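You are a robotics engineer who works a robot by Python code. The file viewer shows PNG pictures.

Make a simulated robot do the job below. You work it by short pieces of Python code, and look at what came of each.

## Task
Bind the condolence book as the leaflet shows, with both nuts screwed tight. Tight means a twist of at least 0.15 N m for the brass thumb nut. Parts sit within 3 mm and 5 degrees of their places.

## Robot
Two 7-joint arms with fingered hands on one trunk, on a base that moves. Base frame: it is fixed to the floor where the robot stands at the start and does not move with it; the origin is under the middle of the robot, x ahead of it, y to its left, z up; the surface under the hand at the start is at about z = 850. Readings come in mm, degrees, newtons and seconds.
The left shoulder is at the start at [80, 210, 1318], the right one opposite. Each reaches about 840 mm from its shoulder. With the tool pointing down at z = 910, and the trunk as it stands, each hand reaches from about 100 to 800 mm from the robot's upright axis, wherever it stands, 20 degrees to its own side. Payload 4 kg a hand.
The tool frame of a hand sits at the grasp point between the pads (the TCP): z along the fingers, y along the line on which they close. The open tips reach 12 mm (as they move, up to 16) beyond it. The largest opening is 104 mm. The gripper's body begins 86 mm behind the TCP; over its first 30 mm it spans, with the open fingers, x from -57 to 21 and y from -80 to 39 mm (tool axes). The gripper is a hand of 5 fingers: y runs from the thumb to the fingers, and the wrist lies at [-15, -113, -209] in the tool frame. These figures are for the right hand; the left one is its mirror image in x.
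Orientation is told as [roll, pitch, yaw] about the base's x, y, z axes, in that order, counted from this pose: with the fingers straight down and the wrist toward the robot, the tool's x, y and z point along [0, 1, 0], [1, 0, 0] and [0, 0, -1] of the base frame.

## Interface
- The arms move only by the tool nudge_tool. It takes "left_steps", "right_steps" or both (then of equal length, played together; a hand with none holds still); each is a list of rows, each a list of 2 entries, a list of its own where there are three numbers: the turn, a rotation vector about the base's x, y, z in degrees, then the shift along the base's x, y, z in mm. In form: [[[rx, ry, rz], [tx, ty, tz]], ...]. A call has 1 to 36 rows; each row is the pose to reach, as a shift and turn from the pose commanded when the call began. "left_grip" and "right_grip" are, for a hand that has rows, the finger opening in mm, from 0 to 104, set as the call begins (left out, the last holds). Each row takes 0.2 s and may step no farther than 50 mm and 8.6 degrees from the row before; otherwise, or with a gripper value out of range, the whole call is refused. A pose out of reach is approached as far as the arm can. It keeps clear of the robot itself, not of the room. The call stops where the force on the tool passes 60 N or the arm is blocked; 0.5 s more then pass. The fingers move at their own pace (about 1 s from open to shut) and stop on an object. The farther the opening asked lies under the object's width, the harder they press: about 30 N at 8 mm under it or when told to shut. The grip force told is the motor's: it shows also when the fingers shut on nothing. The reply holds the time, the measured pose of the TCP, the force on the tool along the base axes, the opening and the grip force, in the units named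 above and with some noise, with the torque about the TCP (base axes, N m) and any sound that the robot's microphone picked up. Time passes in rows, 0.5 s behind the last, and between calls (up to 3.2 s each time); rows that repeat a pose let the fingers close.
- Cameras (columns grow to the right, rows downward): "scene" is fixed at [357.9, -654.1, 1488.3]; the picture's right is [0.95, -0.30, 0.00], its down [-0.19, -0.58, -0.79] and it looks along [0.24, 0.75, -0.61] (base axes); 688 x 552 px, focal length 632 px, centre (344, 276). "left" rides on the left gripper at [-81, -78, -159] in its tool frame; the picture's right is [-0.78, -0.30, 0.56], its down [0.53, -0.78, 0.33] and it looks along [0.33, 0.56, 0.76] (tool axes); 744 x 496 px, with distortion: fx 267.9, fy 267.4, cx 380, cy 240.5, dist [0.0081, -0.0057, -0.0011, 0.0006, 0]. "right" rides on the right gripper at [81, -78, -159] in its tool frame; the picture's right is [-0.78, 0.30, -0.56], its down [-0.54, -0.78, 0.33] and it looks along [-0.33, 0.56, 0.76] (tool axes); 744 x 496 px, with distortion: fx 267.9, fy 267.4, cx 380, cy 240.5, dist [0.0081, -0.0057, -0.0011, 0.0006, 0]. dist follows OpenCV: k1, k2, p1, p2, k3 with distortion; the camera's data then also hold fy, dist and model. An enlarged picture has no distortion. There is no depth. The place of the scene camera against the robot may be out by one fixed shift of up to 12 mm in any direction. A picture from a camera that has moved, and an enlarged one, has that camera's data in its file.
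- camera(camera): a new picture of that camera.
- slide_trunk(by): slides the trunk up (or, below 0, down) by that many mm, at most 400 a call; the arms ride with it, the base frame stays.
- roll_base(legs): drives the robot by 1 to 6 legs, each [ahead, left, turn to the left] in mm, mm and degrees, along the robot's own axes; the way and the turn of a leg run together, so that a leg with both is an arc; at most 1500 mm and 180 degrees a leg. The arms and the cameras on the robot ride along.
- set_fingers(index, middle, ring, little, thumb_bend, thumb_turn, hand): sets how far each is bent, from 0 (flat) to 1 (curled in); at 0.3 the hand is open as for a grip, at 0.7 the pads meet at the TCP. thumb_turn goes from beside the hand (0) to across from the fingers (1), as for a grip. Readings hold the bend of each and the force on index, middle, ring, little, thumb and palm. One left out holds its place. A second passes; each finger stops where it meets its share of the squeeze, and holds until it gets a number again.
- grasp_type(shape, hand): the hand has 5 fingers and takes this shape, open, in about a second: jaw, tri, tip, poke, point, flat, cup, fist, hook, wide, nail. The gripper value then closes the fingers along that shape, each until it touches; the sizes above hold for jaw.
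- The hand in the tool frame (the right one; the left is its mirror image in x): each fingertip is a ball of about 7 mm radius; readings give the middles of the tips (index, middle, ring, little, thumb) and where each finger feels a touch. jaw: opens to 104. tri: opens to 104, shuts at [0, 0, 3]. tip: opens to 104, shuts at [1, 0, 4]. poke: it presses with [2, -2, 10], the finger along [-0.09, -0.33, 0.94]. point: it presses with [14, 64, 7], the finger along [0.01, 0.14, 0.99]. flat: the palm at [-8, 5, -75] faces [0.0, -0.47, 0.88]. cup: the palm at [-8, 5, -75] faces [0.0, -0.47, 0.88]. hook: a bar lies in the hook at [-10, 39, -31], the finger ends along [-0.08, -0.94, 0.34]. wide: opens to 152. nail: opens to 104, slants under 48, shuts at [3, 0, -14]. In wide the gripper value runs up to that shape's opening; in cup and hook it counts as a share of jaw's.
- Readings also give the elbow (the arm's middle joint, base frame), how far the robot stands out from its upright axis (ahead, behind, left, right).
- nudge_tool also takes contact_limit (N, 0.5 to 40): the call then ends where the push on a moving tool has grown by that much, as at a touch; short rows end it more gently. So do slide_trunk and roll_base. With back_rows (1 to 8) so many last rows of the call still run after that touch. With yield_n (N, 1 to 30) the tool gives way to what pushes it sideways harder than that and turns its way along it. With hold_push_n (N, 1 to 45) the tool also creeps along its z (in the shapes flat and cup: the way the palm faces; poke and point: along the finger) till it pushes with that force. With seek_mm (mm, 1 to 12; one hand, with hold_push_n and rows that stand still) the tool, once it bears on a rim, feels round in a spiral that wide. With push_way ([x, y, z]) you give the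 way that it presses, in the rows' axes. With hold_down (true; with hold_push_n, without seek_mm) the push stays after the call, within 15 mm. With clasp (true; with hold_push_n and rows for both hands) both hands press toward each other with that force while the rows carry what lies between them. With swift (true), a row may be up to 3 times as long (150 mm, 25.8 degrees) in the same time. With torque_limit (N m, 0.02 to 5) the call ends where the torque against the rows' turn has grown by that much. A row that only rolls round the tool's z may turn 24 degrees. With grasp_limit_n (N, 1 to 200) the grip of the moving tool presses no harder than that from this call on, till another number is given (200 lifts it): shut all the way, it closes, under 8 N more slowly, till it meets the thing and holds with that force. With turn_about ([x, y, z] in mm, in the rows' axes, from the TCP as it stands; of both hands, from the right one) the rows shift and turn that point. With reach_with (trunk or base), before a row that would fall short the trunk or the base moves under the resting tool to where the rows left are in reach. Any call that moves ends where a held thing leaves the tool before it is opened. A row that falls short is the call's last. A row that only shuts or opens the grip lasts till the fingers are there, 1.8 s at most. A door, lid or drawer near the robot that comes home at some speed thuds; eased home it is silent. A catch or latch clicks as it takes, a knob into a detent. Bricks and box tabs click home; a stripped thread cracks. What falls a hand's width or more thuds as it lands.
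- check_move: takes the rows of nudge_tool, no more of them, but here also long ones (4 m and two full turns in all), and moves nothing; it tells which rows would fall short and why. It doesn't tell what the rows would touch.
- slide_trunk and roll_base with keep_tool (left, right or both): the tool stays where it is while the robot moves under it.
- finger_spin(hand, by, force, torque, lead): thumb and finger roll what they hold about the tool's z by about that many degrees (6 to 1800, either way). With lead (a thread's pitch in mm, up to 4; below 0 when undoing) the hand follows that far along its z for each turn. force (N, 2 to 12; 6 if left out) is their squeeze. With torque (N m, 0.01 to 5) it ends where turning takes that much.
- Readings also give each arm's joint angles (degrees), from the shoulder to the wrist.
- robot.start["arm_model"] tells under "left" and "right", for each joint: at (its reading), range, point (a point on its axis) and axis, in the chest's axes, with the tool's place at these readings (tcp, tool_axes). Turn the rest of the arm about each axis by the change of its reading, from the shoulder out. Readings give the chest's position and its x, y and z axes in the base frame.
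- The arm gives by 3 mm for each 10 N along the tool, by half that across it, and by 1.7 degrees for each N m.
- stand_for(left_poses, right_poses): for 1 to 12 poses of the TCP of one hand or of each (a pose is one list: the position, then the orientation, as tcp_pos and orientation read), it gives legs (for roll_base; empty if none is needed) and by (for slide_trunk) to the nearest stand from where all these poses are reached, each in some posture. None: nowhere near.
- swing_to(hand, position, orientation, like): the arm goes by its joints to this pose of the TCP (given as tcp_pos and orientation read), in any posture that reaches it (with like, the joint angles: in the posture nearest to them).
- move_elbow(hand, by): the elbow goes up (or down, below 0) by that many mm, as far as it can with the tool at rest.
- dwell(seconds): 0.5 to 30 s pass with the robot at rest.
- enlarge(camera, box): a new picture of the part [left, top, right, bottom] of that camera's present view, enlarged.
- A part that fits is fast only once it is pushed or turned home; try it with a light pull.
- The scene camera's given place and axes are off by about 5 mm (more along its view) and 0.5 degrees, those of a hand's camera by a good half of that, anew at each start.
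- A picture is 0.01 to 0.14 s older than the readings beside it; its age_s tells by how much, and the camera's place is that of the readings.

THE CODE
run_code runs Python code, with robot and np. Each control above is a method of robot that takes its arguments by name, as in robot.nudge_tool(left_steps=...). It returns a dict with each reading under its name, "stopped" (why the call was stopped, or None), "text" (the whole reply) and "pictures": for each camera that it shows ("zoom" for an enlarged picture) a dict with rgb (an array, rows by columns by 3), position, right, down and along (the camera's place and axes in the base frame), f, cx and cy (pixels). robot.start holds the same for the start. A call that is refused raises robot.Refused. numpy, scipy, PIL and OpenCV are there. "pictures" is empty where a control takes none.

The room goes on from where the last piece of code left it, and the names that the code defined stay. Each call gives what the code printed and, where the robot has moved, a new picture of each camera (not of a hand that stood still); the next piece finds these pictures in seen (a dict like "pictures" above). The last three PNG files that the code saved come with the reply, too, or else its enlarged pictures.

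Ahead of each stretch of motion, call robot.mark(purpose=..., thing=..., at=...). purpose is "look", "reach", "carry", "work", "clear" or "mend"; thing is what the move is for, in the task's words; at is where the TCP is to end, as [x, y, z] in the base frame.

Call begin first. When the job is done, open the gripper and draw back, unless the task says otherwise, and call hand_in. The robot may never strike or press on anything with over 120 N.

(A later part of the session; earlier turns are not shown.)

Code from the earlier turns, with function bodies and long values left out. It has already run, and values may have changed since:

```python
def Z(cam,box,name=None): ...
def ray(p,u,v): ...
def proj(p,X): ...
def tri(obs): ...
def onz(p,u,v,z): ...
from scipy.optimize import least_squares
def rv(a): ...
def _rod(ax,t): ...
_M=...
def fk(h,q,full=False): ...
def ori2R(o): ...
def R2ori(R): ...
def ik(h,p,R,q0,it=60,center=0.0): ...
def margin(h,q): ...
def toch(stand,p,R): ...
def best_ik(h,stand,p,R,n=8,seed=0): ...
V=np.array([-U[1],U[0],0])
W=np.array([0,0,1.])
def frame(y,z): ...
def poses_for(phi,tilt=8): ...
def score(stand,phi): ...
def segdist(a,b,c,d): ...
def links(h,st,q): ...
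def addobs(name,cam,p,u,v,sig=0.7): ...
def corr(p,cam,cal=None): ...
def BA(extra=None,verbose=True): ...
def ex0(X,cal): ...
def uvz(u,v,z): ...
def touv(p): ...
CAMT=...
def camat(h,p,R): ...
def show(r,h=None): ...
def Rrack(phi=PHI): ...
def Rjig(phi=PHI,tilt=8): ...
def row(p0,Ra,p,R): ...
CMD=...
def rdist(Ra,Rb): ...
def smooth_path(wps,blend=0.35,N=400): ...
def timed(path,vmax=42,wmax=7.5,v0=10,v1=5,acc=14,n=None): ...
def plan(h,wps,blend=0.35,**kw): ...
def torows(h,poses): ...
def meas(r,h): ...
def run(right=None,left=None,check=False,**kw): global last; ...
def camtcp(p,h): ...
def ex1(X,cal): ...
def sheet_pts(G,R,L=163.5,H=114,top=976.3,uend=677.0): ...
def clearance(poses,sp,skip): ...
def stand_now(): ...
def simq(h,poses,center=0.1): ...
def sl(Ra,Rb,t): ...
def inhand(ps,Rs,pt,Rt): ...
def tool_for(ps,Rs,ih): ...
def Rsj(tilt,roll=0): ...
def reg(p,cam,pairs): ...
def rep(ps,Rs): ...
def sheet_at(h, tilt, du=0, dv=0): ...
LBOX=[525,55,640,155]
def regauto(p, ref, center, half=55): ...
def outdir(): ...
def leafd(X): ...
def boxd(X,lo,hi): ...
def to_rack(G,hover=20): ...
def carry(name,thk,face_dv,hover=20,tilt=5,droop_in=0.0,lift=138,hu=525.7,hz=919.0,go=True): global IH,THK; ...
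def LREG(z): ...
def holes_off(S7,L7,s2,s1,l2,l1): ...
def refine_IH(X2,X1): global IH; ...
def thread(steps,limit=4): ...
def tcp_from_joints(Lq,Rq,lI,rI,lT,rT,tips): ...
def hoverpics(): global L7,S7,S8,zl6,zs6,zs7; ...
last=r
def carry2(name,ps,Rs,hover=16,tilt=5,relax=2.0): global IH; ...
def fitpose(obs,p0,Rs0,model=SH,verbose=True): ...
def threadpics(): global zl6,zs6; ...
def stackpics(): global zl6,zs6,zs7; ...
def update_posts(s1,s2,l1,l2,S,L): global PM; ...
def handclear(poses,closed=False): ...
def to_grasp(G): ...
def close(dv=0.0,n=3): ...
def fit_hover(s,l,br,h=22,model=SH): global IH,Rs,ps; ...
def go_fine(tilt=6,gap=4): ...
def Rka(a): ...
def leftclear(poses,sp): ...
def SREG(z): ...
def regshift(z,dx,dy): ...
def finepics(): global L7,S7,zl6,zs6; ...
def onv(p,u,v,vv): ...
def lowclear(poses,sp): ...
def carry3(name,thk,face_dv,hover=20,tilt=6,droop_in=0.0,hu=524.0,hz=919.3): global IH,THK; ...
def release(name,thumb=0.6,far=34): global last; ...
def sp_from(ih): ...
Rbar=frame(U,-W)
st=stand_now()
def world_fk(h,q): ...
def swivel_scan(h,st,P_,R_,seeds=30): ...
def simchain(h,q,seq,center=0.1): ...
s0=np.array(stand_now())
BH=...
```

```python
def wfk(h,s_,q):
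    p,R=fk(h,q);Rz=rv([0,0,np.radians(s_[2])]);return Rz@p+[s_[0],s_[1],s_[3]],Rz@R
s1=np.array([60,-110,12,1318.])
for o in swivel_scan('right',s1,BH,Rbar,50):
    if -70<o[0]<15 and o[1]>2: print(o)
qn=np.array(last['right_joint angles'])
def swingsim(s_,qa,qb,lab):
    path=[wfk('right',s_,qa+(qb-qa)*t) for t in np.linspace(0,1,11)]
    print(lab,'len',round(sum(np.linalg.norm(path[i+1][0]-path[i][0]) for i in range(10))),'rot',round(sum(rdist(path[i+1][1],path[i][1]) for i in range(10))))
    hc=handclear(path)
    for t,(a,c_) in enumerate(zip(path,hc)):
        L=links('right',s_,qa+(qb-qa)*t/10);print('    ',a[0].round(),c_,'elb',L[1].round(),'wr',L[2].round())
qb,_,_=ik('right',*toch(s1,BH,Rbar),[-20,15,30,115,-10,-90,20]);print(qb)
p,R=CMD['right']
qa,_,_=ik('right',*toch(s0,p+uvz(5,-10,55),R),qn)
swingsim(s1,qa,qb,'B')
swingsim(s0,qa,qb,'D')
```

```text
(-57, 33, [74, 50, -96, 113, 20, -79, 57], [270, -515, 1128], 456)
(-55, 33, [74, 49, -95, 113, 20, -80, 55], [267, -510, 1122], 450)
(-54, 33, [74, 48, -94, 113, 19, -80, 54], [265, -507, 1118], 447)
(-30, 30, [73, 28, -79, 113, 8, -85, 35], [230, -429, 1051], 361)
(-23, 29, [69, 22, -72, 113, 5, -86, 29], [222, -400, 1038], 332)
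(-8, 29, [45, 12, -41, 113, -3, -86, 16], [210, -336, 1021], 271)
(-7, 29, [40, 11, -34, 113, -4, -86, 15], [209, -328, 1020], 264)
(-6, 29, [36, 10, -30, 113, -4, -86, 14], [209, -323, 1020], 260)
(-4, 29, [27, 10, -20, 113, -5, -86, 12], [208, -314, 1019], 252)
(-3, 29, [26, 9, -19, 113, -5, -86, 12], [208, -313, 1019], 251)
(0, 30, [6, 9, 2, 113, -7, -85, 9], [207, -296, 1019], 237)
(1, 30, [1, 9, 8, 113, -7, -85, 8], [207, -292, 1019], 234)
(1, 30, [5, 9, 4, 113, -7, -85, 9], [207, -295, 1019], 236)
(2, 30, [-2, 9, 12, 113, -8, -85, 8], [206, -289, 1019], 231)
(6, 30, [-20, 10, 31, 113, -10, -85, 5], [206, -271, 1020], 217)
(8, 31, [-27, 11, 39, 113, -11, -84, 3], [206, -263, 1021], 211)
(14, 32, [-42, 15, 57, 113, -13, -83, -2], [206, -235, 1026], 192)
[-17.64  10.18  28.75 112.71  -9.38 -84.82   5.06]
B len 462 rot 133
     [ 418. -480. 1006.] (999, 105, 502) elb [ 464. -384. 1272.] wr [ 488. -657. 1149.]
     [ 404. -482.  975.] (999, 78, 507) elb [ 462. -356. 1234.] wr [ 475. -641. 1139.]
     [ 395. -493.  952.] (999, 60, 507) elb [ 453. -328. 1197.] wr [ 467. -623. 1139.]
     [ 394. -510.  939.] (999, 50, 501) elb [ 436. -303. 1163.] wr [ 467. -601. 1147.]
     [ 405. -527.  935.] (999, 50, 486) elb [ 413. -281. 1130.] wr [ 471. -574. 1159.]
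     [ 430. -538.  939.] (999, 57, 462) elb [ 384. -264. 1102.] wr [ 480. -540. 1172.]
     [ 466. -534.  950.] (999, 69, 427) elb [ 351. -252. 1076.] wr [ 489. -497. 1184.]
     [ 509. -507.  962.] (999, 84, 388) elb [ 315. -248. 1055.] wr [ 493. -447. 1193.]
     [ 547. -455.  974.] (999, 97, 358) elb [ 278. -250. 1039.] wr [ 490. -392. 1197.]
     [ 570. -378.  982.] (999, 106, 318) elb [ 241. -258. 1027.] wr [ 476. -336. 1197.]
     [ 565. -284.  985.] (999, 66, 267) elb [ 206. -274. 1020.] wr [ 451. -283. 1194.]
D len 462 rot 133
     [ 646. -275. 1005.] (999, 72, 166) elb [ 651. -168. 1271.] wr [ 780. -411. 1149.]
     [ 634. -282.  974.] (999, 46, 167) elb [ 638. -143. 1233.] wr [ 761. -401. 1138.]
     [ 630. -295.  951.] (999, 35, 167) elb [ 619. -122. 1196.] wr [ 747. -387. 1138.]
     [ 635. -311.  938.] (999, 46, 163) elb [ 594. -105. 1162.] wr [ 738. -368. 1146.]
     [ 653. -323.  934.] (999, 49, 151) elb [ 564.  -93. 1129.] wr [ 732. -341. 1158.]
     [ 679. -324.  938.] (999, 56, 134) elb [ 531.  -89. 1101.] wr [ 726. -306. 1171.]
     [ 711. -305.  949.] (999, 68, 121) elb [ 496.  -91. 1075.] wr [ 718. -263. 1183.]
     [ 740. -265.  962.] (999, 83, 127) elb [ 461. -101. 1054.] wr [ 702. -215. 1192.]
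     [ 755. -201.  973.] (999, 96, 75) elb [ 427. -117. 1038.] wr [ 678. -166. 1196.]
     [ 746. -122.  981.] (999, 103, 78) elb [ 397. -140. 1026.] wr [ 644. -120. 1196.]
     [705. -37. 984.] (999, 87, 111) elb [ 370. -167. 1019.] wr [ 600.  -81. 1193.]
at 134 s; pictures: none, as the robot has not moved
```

```python
robot.mark(purpose='reach',thing='brass bar',at=uvz(598,-205.5,878).tolist())
p,R=CMD['right']
r=run(right=plan('right',[(p+uvz(0,-14,60),R)],v0=10,v1=10))
r=robot.roll_base(legs=[[-110.6,25.9,-23]],keep_tool='left');last=r
show(r)
```

```text
right uvz [ 671.6 -189.  1009.8] err [-0.2  0.9 -0.7] [ 0.17  0.12 -0.02] F [-0.4, 0.6, 1.1] T [0.0, -0.04, 0.0] w 12.4 g 0.1 [0.0, 0.0, 0.1, 0.0, 0.0, 0.0]
   q [33.2, 82.2, 115.4, 60.9, -111.5, -107.2, -3.9] elbow [653.8, -174.9, 1286.8]
stopped None t 135.0 {"right joints allow a turn about the tool's z of": [40.0, -80.0]}
stopped : None
time : 139.0
left_tcp_pos : [441.4, 131.6, 1053.1]
left_orientation : [0.1, 0.0, -0.1]
left_contact_force : [-1.1, -0.2, 0.4]
left_torque : [0.01, -0.01, -0.02]
left_width : 28.7
left_grip_force : 0.1
left_finger forces : [0.1, 0.0, 0.0, 0.0, 0.0, 0.1]
left_fingertips : [[-5.7, 22.3, 4.8], [11.0, 22.1, 3.6], [27.0, 22.1, -0.1], [42.0, 25.1, -11.9], [0.2, -23.7, 2.8]]
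left_joint angles : [-2.2, 13.8, -5.7, 125.3, 3.6, -101.9, -2.0]
left_elbow : [143.8, 138.2, 1021.8]
right_tcp_pos : [412.6, -464.6, 1009.0]
right_orientation : [-55.3, 75.8, -126.9]
right_contact_force : [-0.5, 0.4, -0.8]
right_torque : [0.0, 0.02, 0.01]
right_width : 12.4
right_grip_force : 0.0
right_finger forces : [0.1, 0.0, 0.0, 0.0, 0.0, 0.0]
right_fingertips : [[9.1, 4.4, 3.9], [-7.9, 4.9, 3.7], [-24.8, -5.5, -66.4], [-36.1, -4.9, -69.4], [-1.0, -20.5, 2.4]]
right_joint angles : [33.3, 82.0, 115.5, 60.7, -111.4, -107.1, -3.8]
right_elbow : [464.0, -373.6, 1284.9]
robot x, y, heading : [56.5, -94.0, 12.2]
chest position : [61.0, -94.3, 1320.0]
at 139 s; pictures: scene, right
```

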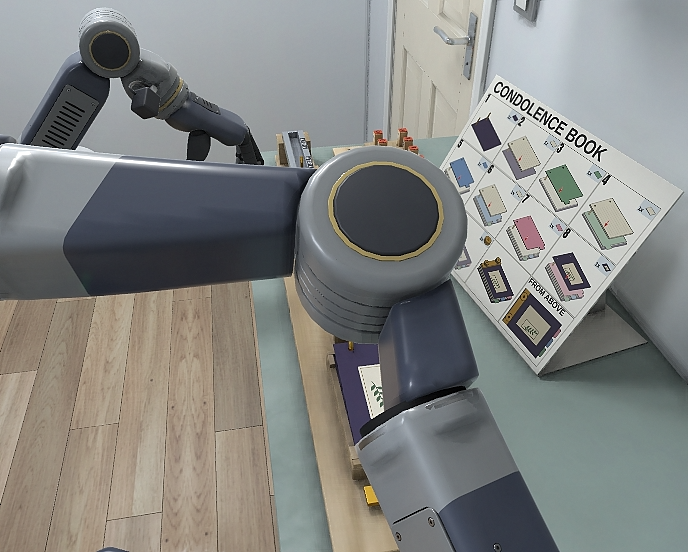

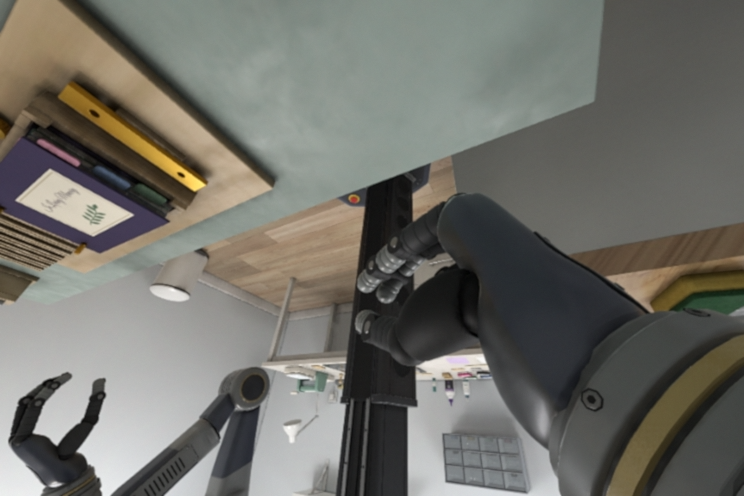

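```python
zrb3=Z('right',[30,60,250,230],'a.png')
s1=np.array(stand_now());st=s1
BH=uvz(598,-205.5,975)
qb,ep,er=ik('right',*toch(s1,BH,Rbar),[-35,14,48,113,-12,-83,0]);print(qb,ep)
swingsim(s1,np.array(last['right_joint angles']),qb,'B')
r=robot.swing_to(hand='right',position=BH.tolist(),orientation=R2ori(Rbar).tolist(),like=qb.tolist());last=r
CMD['right']=(BH,Rbar)
show(r,'right');print(touv(meas(r,'right')[0]))
r=robot.grasp_type(shape='wide',hand='right');last=r
print(r['right_fingertips'],r['right_width'],r['right_bend'])
```

```text
[-33.49  10.64  50.22 112.01  -8.87 -81.67  -0.76] 0.009443847964850092
B len 419 rot 125
     [ 412. -465. 1011.] (999, 110, 499) elb [ 465. -375. 1288.] wr [ 482. -643. 1154.]
     [ 404. -452.  975.] (999, 77, 486) elb [ 467. -338. 1249.] wr [ 476. -615. 1133.]
     [ 397. -449.  945.] (999, 52, 470) elb [ 460. -302. 1211.] wr [ 471. -589. 1123.]
     [ 394. -456.  923.] (999, 33, 457) elb [ 444. -269. 1175.] wr [ 469. -564. 1123.]
     [ 401. -468.  911.] (999, 24, 441) elb [ 419. -240. 1142.] wr [ 471. -536. 1129.]
     [ 420. -479.  909.] (999, 26, 421) elb [ 387. -219. 1112.] wr [ 475. -505. 1139.]
     [ 451. -480.  915.] (999, 34, 396) elb [ 351. -205. 1085.] wr [ 480. -468. 1151.]
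     [ 490. -465.  928.] (999, 48, 369) elb [ 311. -201. 1063.] wr [ 483. -426. 1163.]
     [ 529. -427.  944.] (999, 67, 349) elb [ 271. -205. 1045.] wr [ 481. -379. 1173.]
     [ 558. -365.  961.] (999, 85, 309) elb [ 234. -220. 1031.] wr [ 470. -331. 1180.]
     [ 565. -284.  975.] (999, 57, 263) elb [ 200. -242. 1023.] wr [ 451. -283. 1184.]
stopped : None
time : 142.7
right_tcp_pos : [565.2, -283.5, 973.9]
right_orientation : [0.1, 0.1, -7.8]
right_contact_force : [-0.7, -0.5, -0.5]
right_torque : [0.0, 0.03, -0.03]
right_width : 12.5
right_grip_force : 0.0
right_finger forces : [0.1, 0.0, 0.0, 0.0, 0.1, 0.0]
right_fingertips : [[9.1, 4.4, 3.9], [-7.9, 4.9, 3.7], [-24.8, -5.5, -66.4], [-36.1, -4.9, -69.4], [-1.0, -20.5, 2.4]]
right_joint angles : [-33.6, 10.7, 50.7, 112.5, -8.5, -82.1, -1.2]
right_elbow : [200.6, -239.8, 1023.6]
robot x, y, heading : [56.5, -94.0, 12.2]
chest position : [60.9, -93.4, 1318.6]
[ 598.09 -205.21  973.9 ]
[[8.1, 79.7, -12.5], [-9.9, 81.0, -11.0], [-29.0, 75.2, -11.7], [-46.6, 64.6, -25.1], [-0.6, -81.9, -12.1]] 146.1 [0.16, 0.17, 0.19, 0.2, 0.0, 1.0]
at 144 s; pictures: scene, right, a.png
```

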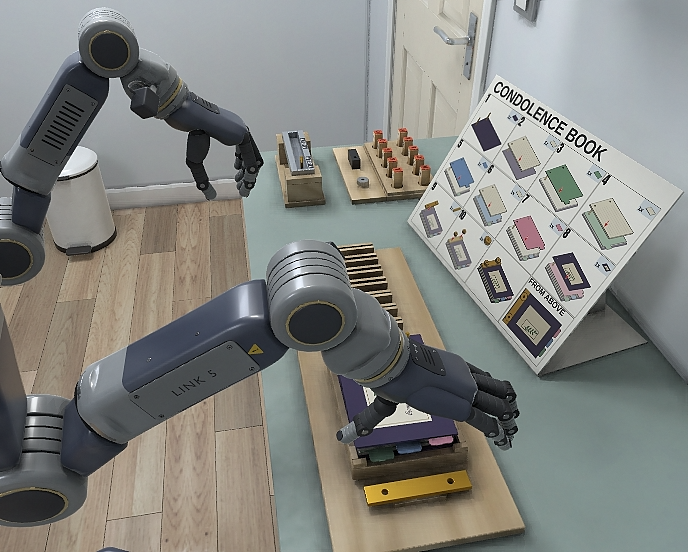

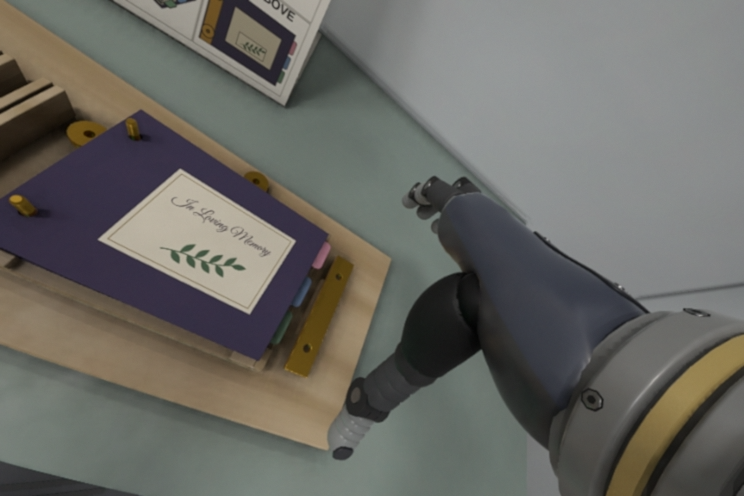

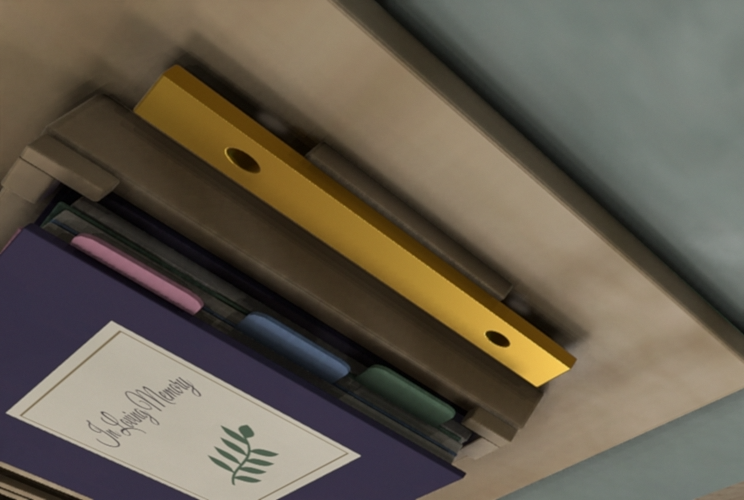

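```python
zrb4=Z('right',[240,240,420,390],'a.png')
zsb=Z('scene',[350,450,480,520],'b.png')
zl6=Z('left',LBOX,'c.png')
```

```text
at 144 s; pictures: a.png, b.png, c.png
```

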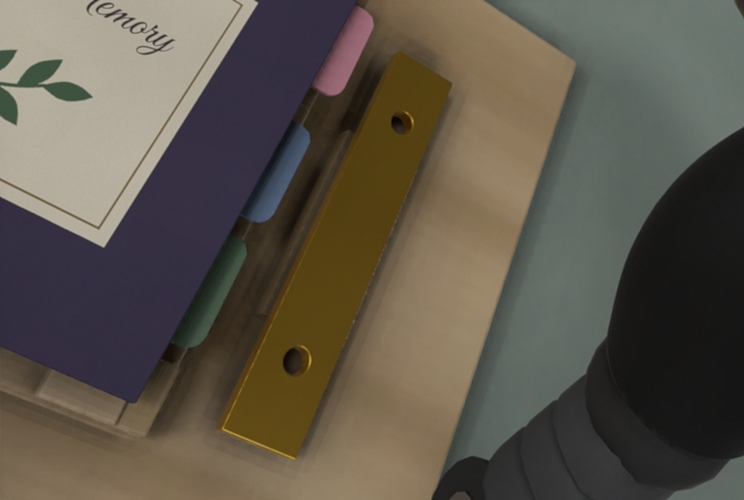

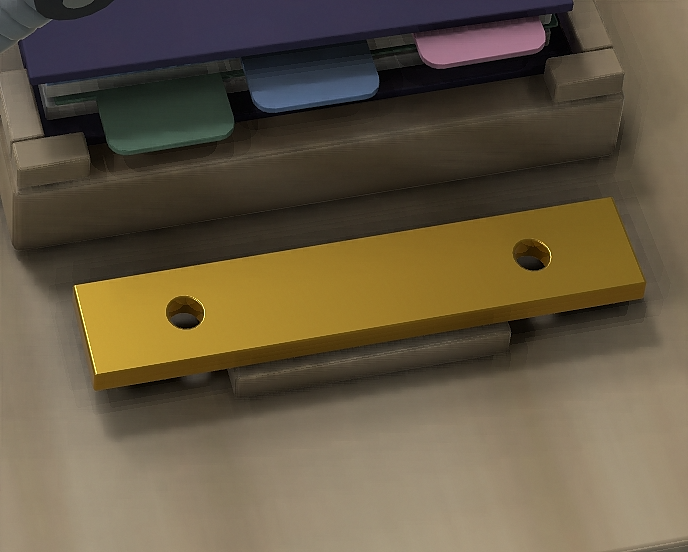

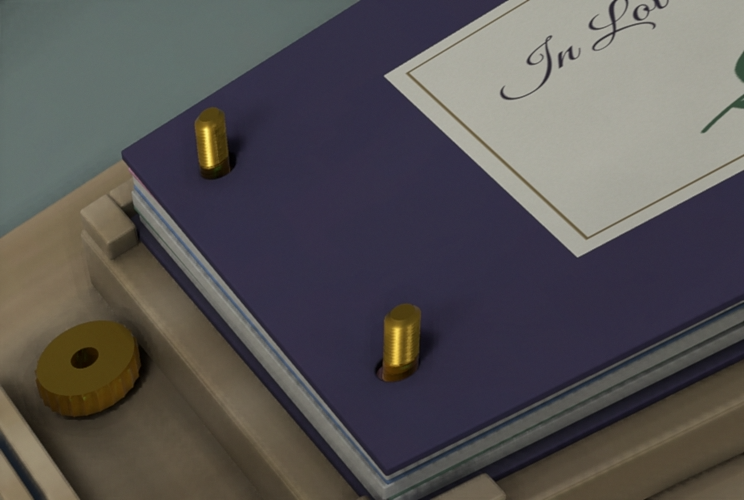

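```python
Sb=corr(zsb,'scene');Rb=corr(zrb4,'right');Rb3=corr(zrb3,'right')
for k,o in {'H2':[(Sb,185,312),(Rb,297,360),(Rb3,498,339)],'H1':[(Sb,532,254),(Rb,402,122),(Rb3,242,159)],
 'C near jig':[(Sb,75,286),(Rb,224,428),(Rb3,538,386)],'C near out':[(Sb,94,375),(Rb,297,455),(Rb3,570,369)],'C far jig':[(Sb,612,197),(Rb,402,53),(Rb3,134,108)],'C far out':[(Sb,645,283),(Rb,452,85),(Rb3,165,72)],
 'bot near out':[(Sb,95,391),(Rb3,577,359)],'bot far out':[(Sb,644,298),(Rb3,177,64)],'ped top':[(Sb,236,376),(Rb3,511,290)]}.items():
    X,e=tri(o);X2_,e2=tri(o[:2]);print(k,touv(X),e,'scene+near',touv(X2_),e2)
print(touv(camtcp(zrb4,'right')[0]))
```

```text
H2 [ 560.68 -206.55  875.12] [0.48, 1.04, 1.33] scene+near [ 560.13 -206.85  874.69] [0.42, 0.42]
H1 [ 637.78 -206.04  875.2 ] [0.55, 0.78, 1.32] scene+near [ 637.23 -206.22  874.87] [0.12, 0.12]
C near jig [ 538.89 -196.05  874.79] [0.48, 1.19, 1.32] scene+near [ 538.33 -196.35  874.42] [0.6, 0.6]
C near out [ 539.1  -217.49  875.02] [0.89, 0.63, 1.44] scene+near [ 538.53 -217.88  874.4 ] [0.0, 0.0]
C far jig [ 659.35 -195.91  875.32] [0.51, 0.97, 1.36] scene+near [ 658.47 -196.04  875.64] [0.29, 0.29]
C far out [ 659.42 -217.12  874.64] [0.39, 0.92, 1.28] scene+near [ 658.73 -217.24  874.62] [0.27, 0.27]
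bot near out [ 539.49 -217.62  869.37] [0.97, 0.97] scene+near [ 539.49 -217.62  869.37] [0.97, 0.97]
bot far out [ 659.88 -217.55  870.42] [0.82, 0.82] scene+near [ 659.88 -217.55  870.42] [0.82, 0.82]
ped top [ 569.84 -216.02  862.07] [0.39, 0.39] scene+near [ 569.84 -216.02  862.07] [0.39, 0.39]
[ 595.79 -206.03  973.83]
at 144 s; pictures: none, as the robot has not moved
```

```python
GB=uvz(598.8,-205.3,870.5)
pp=plan('right',[(GB,Rbar)],vmax=30,v0=10,v1=3,acc=7)
r=run(right=pp,right_grip=132)
print(r['right_fingertips'])
zrb4=Z('right',[290,170,470,470],'a.png')
zsb=Z('scene',[330,430,510,540],'b.png')
```

```text
right uvz [ 598.8 -205.3  870.3] err [ 0.  -0.  -0.2] [ 0.13  0.18 -0.1 ] F [1.3, -1.0, -0.2] T [0.0, -0.03, 0.01] w 130.7 g 0.1 [0.0, 0.1, 0.1, 0.0, 0.0, 0.2]
   q [-36.5, -1.5, 48.0, 98.9, -4.6, -61.4, 9.6] elbow [153.9, -289.3, 1019.0]
stopped None t 145.7 {"right joints allow a turn about the tool's z of": [180.0, -200.0]}
[[6.1, 73.6, -6.0], [-11.1, 73.2, -3.5], [-28.3, 72.9, -9.2], [-43.0, 70.1, -29.9], [-0.1, -73.4, -7.1]]
at 146 s; pictures: scene, right, a.png, b.png
```

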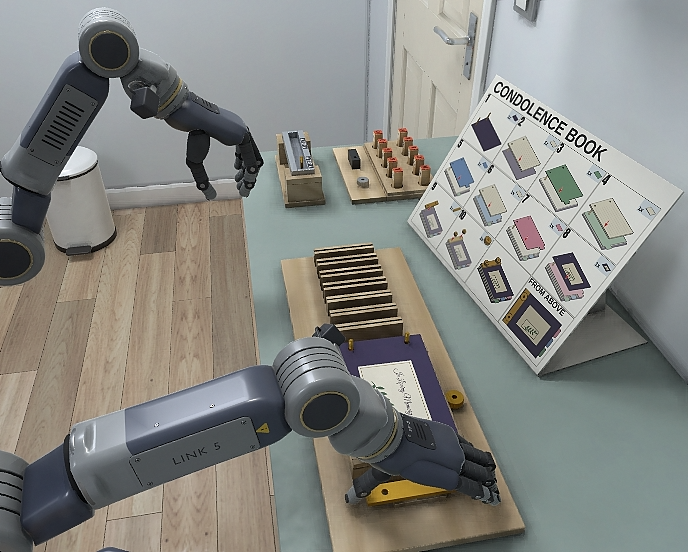

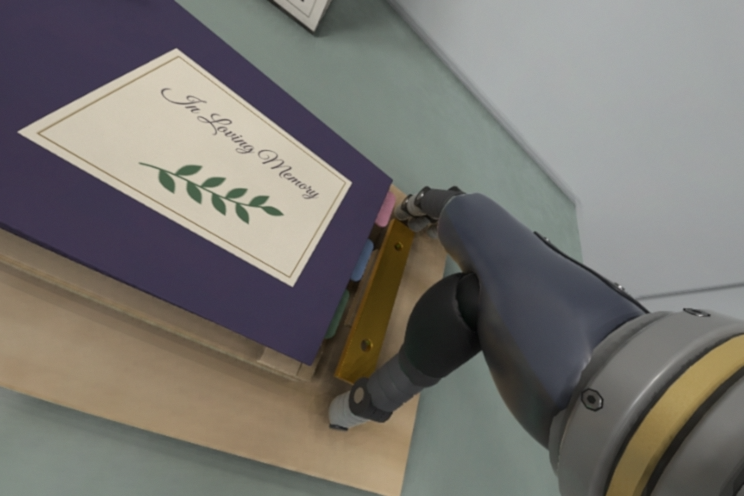

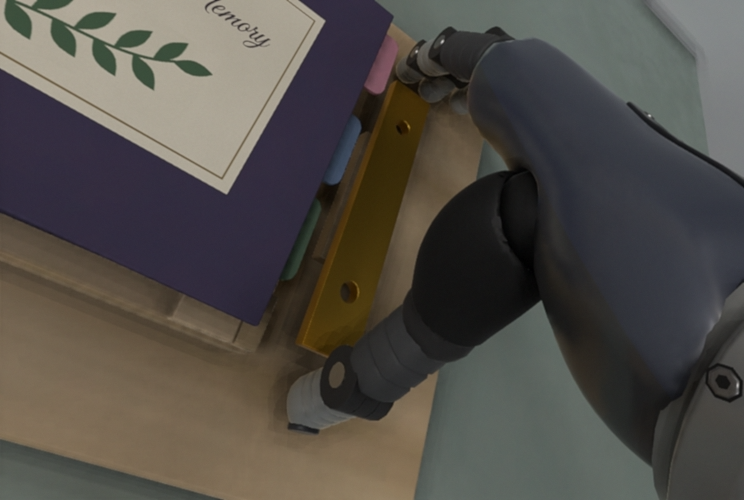

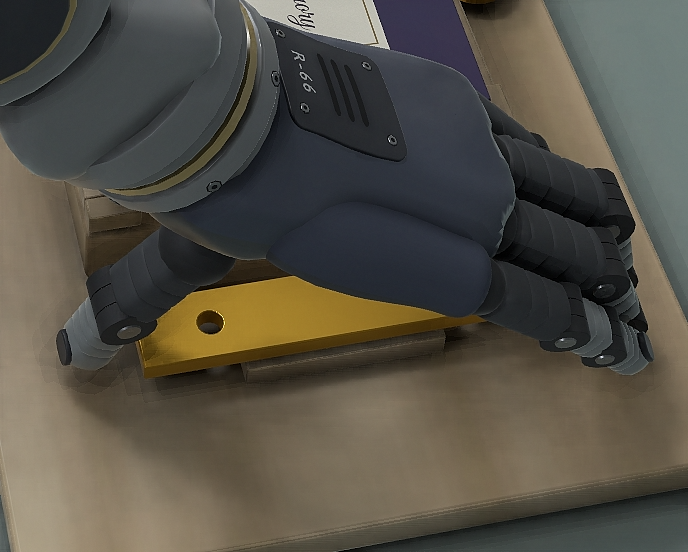

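```python
def toolcam(z,h):
    # the hand camera's picture, with its place expressed in the tool frame (no pose noise)
    c,B=CAMT[h];B=np.array({'right':[[-0.7768,0.296,-0.5559],[-0.5343,-0.777,0.333],[-0.3334,0.5557,0.7616]],'left':[[-0.7752,-0.296,0.5582],[0.536,-0.7757,0.333],[0.3343,0.5575,0.76]]}[h])
    c={'right':np.array([80.3,-79.0,-158.7]),'left':np.array([-80.4,-78.8,-159.4])}[h]
    q=dict(z);q['position']=c;q['right'],q['down'],q['along']=B;return corr(q,h)
Tq=toolcam(zrb4,'right')
print('tips px',proj(Tq,np.array(last['right_fingertips'])[[0,1,4]]).round(1).tolist())
for zt_ in (-5.5,-4.3,-3):
    a=onz(Tq,349,292,zt_);b=onz(Tq,403,127,zt_);print(zt_,a,b,np.linalg.norm(a-b))
Sb=corr(zsb,'scene');p,R=CMD['right']
print('scene thumb px',proj(Sb,p+R@np.array(last['right_fingertips'][4])),'bar H2',proj(Sb,uvz(560.2,-206.8,874.8)))
```

```text
tips px [[408.7, 67.5], [430.0, 88.8], [311.8, 396.6]]
-5.5 [ -1.97 -38.06  -5.5 ] [-1.82 40.69 -5.5 ] 78.7410263455329
-4.3 [ -2.63 -37.75  -4.3 ] [-2.48 41.61 -4.3 ] 79.3533904816469
-3 [ -3.34 -37.41  -3.  ] [-3.19 42.6  -3.  ] 80.01678496243704
scene thumb px [[ 91.69 330.37]] bar H2 [[208.92 321.76]]
at 146 s; pictures: none, as the robot has not moved
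```

```python
zA=Z('right',[315,325,405,440],'a.png')
zB=Z('right',[370,185,450,265],'b.png')
zC=Z('scene',[335,460,450,552],'c.png')
print(touv(camtcp(zA,'right')[0]),zA['f'],zC['f'])
```

```text
[ 597.41 -206.19  869.62] 1163.4 3783.6
at 146 s; pictures: a.png, b.png, c.png
```

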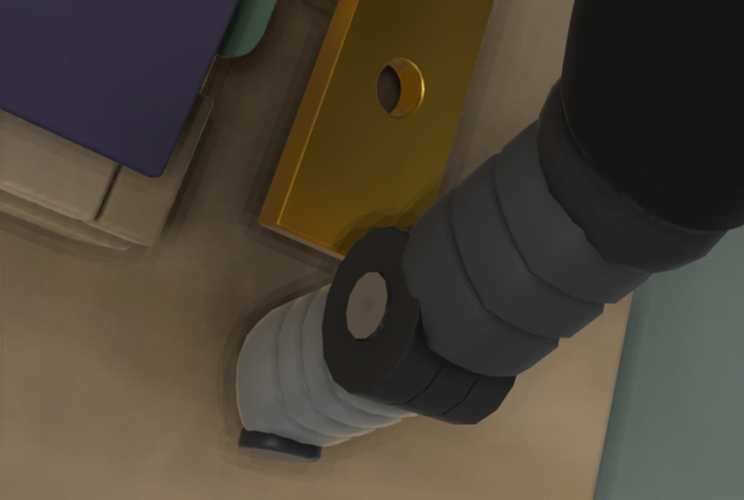

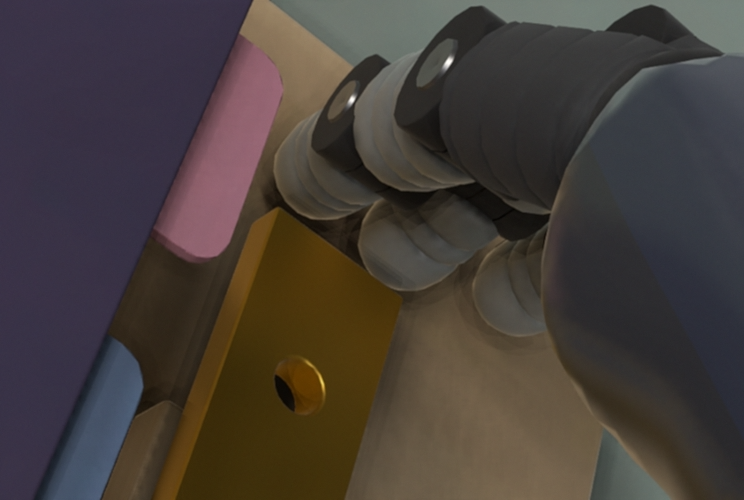

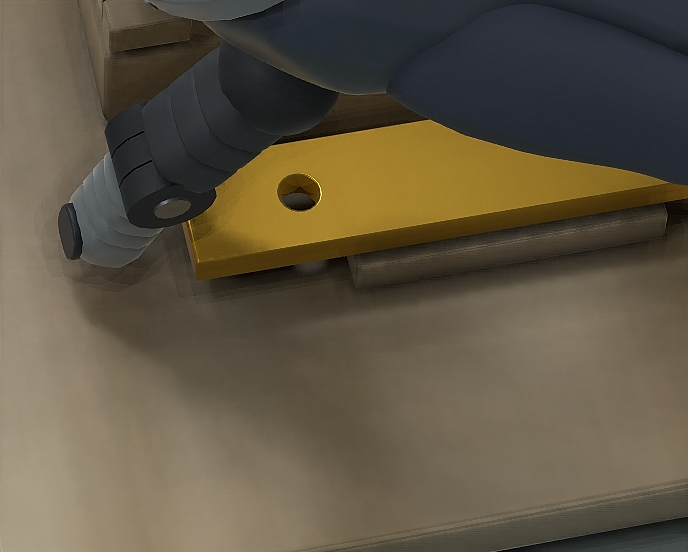

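```python
TA,TB=toolcam(zA,'right'),toolcam(zB,'right')
BAR=dict(H1=(0,38.25,0),H2=(0,-38.25,0),NJ=(10.7,-60.1,0),FJ=(10.7,60.1,0),FO=(-10.7,60.1,0),NO=(-10.7,-60.1,0))
obsb=[(TA,'H2',401,87),(TA,'NJ',278,224),(TB,'H1',300,385),(TB,'FJ',278,207),(TB,'FO',403,298)]
def resb(x):
    Rz=rv([0,0,x[3]]);return np.concatenate([proj(p,x[:3]+Rz@np.array(BAR[k]))[0]-[u,v] for p,k,u,v in obsb])
s=least_squares(resb,[0,0,-5,0]);print(s.x,np.degrees(s.x[3]),s.fun.round(1))
tips=np.array(last['right_fingertips'])
print('tips px',proj(TB,tips[:3]).round(),proj(TA,tips[4]).round())
RA=corr(zA,'right');SC=corr(zC,'scene')
a,e=tri([(RA,401,87),(SC,299,191)]);b,e2=tri([(RA,288,388),(SC,109,228)]);print('H2',touv(a),e,'thumb',touv(b),e2,'thumb rel',touv(b-a))
p,R=CMD['right'];print('thumb by readings',touv(p+R@tips[4]))
```

```text
[-0.11 -0.49 -8.8  -0.01] -0.3336446834512797 [-0.9  0.3  0.7  0.  -0.8  0.2  2.   0.1 -1.1 -0.6]
tips px [[322. 160.]
 [402. 240.]
 [518. 294.]] [[302. 361.]]
H2 [ 560.61 -207.44  876.01] [0.23, 0.23] thumb [ 523.22 -207.16  873.36] [1.03, 1.03] thumb rel [-37.39   0.28  -2.65]
thumb by readings [ 525.4 -205.4  877.6]
at 146 s; pictures: none, as the robot has not moved
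```

```python
GB=CMD['right'][0]+uvz(-0.3,1.8,2.6)
r=run(right=[(GB,Rbar)])
r=run(right=[(GB,Rbar)]*3,right_grip=108,grasp_limit_n=16)
print(r['right_fingertips'])
zA=Z('right',[315,325,405,440],'a.png')
zB=Z('right',[370,185,450,265],'b.png')
zC=Z('scene',[335,460,450,552],'c.png')
```

```text
right uvz [ 598.2 -203.5  872.5] err [-0.3  0.  -0.6] [ 0.13  0.18 -0.1 ] F [-0.4, 1.9, 0.2] T [0.01, 0.05, 0.01] w 130.7 g 0.0 [0.0, 0.0, 0.0, 0.0, 0.1, 0.0]
   q [-36.6, -1.3, 47.9, 99.2, -4.8, -61.9, 9.7] elbow [155.0, -287.0, 1017.4]
stopped None t 146.4 {"right joints allow a turn about the tool's z of": [180.0, -200.0]}
right uvz [ 598.4 -203.5  872.9] err [-0.1  0.  -0.2] [ 0.11  0.09 -0.1 ] F [0.2, -0.2, 0.0] T [-0.02, -0.05, 0.0] w 119.9 g 15.5 [10.1, 4.0, 0.0, 0.1, 14.4, 0.1]
   q [-36.6, -1.3, 47.9, 99.3, -4.8, -61.8, 9.8] elbow [153.1, -289.4, 1019.5]
stopped None t 147.6 {'left_mean force': [-0.05, 0.17, -0.1], 'right_mean force': [-0.13, 0.05, 0.59], 'right_touch': [[6.4, 60.9, -5.1], [-10.8, 62.0, -1.3], None, None, [0.4, -58.4, -4.0]], "right joints allow a turn about the tool's z of": [180.0, -200.0]}
[[5.5, 66.1, -1.9], [-10.8, 66.9, -1.2], [-26.4, 61.9, -0.5], [-42.9, 58.7, -21.3], [0.9, -63.6, -0.8]]
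at 148 s; pictures: scene, right, a.png, b.png, c.png
```

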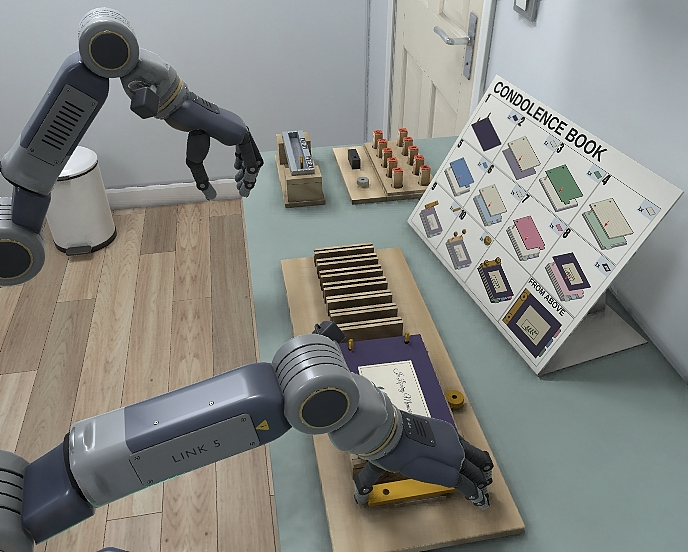

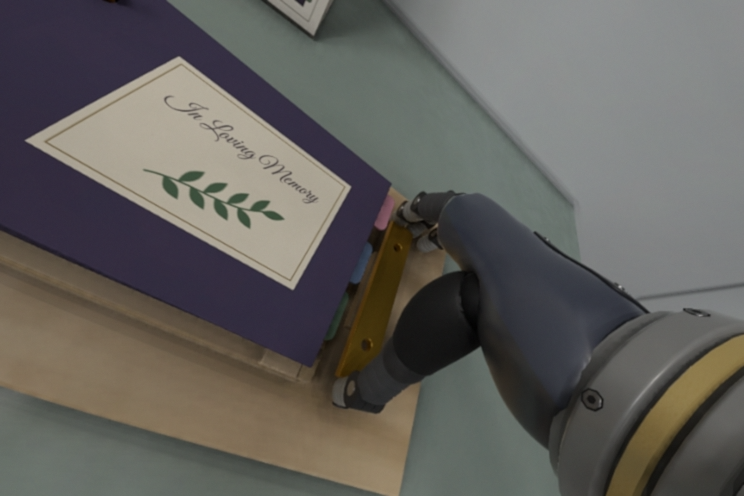

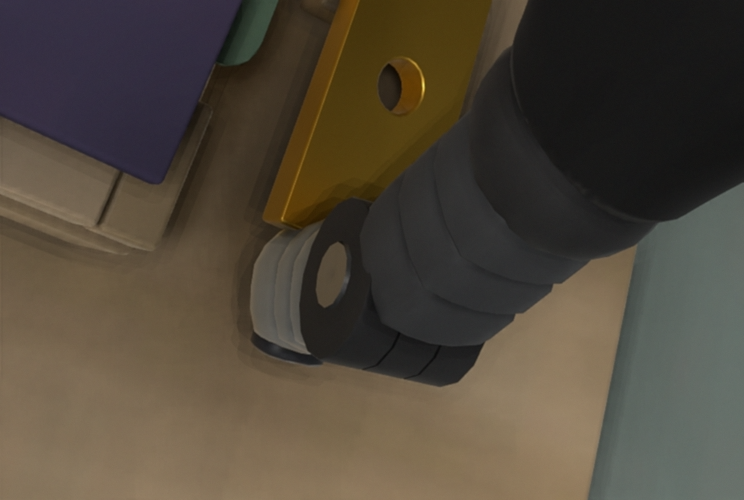

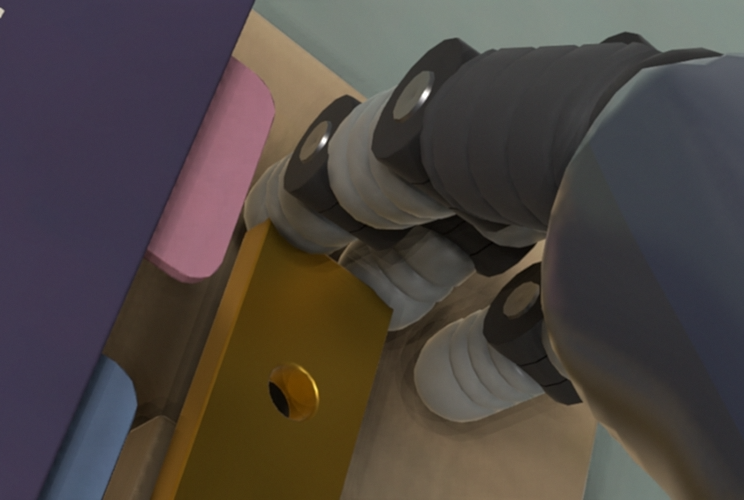

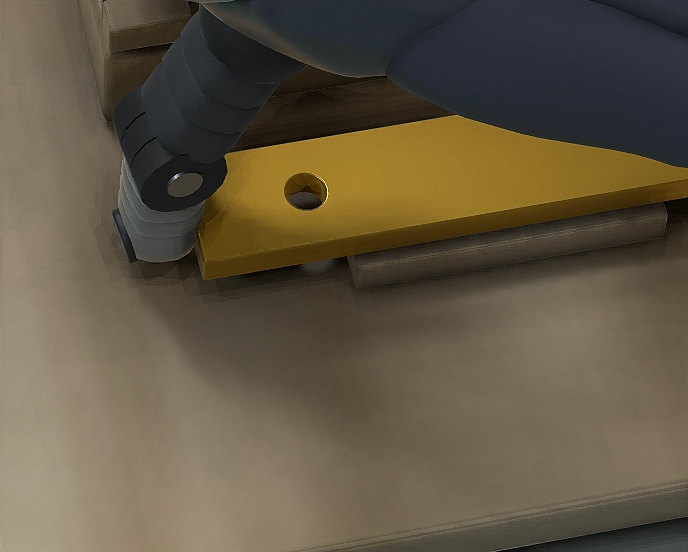

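```python
robot.mark(purpose='carry',thing='brass bar',at=uvz(598,-8,916).tolist())
r=run(right=[(GB+W*3,Rbar),(GB+W*8,Rbar),(GB+W*15,Rbar)])
print(r['right_fingertips'])
zA=Z('right',[315,325,405,440],'a.png')
zB=Z('right',[370,185,450,265],'b.png')
zC=Z('scene',[335,440,450,532],'c.png')
```

```text
right uvz [ 597.2 -205.4  887.7] err [-1.3 -1.9 -0.4] [ 0.13  0.18 -0.1 ] F [0.6, 0.4, -1.5] T [-0.03, -0.02, 0.01] w 118.6 g 15.9 [10.9, 4.5, 0.0, 0.0, 15.6, 0.0]
   q [-36.0, -0.4, 48.1, 101.7, -4.8, -64.8, 8.6] elbow [159.5, -284.3, 1021.6]
stopped None t 148.6 {'right_touch': [[6.1, 63.0, -4.5], [-10.2, 62.4, -2.0], None, None, [0.9, -57.8, -2.7]], "right joints allow a turn about the tool's z of": [180.0, -210.0]}
[[6.1, 67.5, -2.5], [-10.8, 66.9, -1.2], [-26.4, 61.9, -0.5], [-42.9, 58.7, -21.3], [1.3, -63.0, -0.9]]
at 149 s; pictures: scene, right, a.png, b.png, c.png
```

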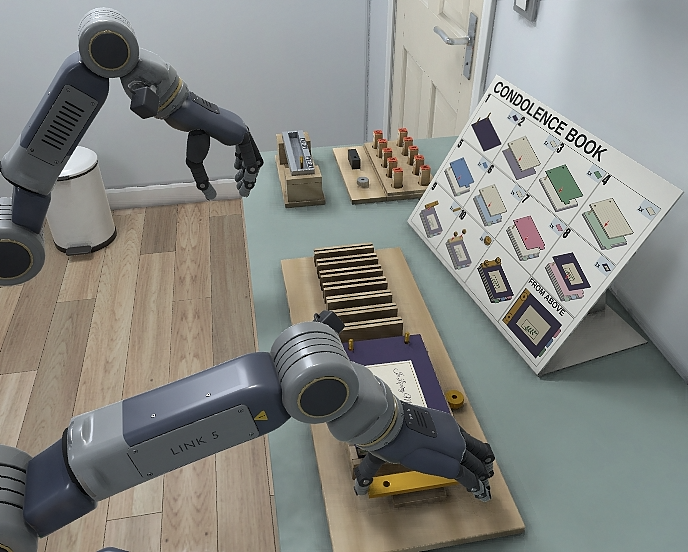

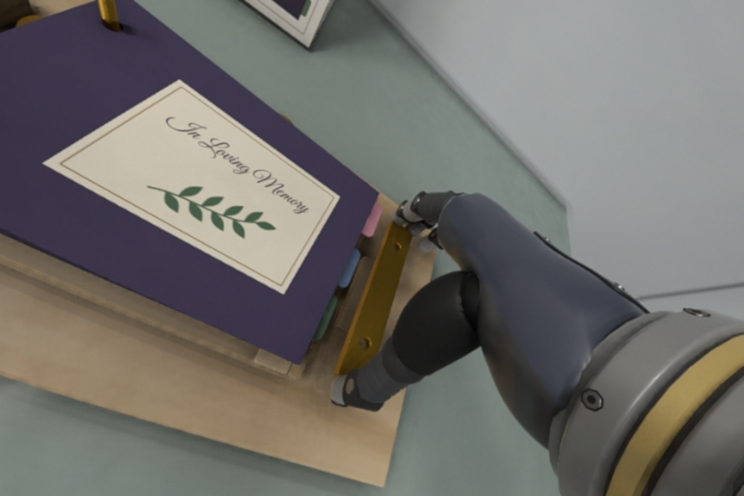

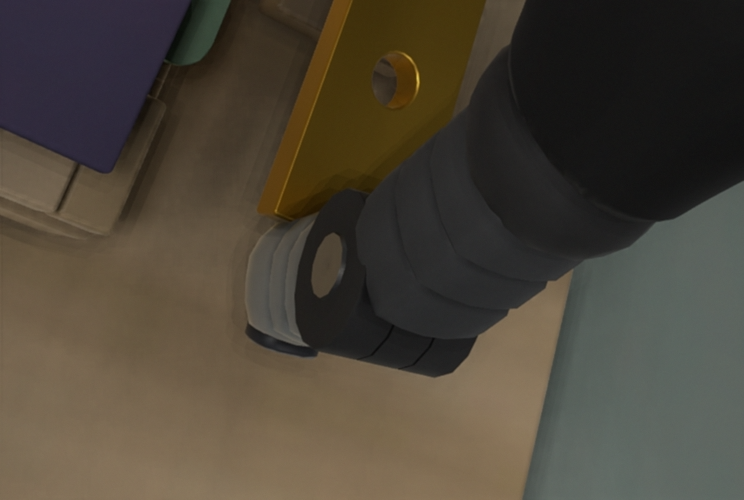

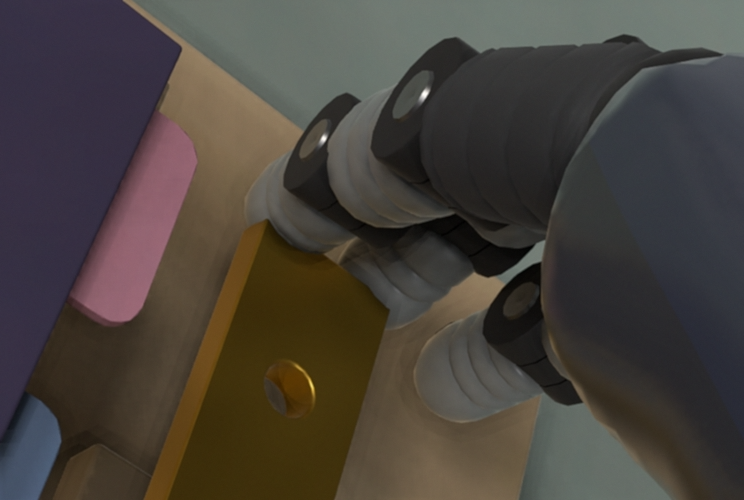

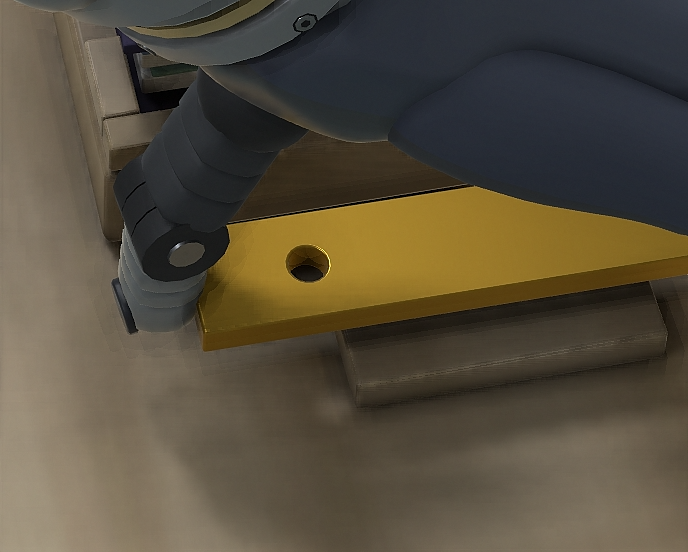

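```python
HB=uvz(596,-9,942)
pp=plan('right',[(GB+W*68,Rbar),(HB+uvz(0,-10,8),Rbar),(HB,Rbar)],blend=0.45,vmax=36,v0=8,v1=4,acc=9)
print([touv(p).round().tolist() for p,R in pp])
c=run(right=pp,check=True)
if 'every row' in c['text']:
    r=run(right=pp);print(r['right_fingertips'])
    zA=Z('right',[300,300,410,420],'a.png')
    zB=Z('right',[340,190,440,290],'b.png')
    zl6=Z('left',[525,45,650,150],'c.png')
```

```text
[[598.0, -204.0, 900.0], [598.0, -204.0, 919.0], [598.0, -189.0, 941.0], [598.0, -155.0, 943.0], [597.0, -121.0, 945.0], [597.0, -87.0, 947.0], [596.0, -55.0, 948.0], [596.0, -31.0, 948.0], [596.0, -15.0, 947.0], [596.0, -9.0, 942.0]]
10 rows every row is in reach
right fingertips at the last pose, as now bent (base frame): [[657.0, -92.0, 944.0], [654.0, -109.0, 943.0], [647.0, -124.0, 943.0], [642.0, -139.0, 963.0], [527.0, -79.0, 943.0]]
right uvz [597.5  -9.1 941.3] err [ 1.5 -0.1 -0.7] [ 0.13  0.18 -0.1 ] F [-0.5, -0.5, -1.8] T [0.0, -0.02, 0.01] w 117.2 g 16.0 [12.8, 3.4, 0.0, 0.0, 16.5, 0.1]
   q [-47.1, 21.5, 33.5, 91.7, -30.9, -77.3, 30.0] elbow [218.2, -193.1, 1033.7]
stopped None t 151.8 {'right_touch': [[6.2, 60.9, -3.2], [-10.2, 61.0, 0.1], None, None, [0.1, -58.7, -3.5]], "right joints allow a turn about the tool's z of": [140.0, -210.0]}
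[[5.7, 65.5, -0.8], [-10.3, 65.7, -0.7], [-26.4, 61.9, -0.5], [-42.9, 58.7, -21.3], [0.3, -63.9, -0.9]]
at 152 s; pictures: scene, right, a.png, b.png, c.png
```

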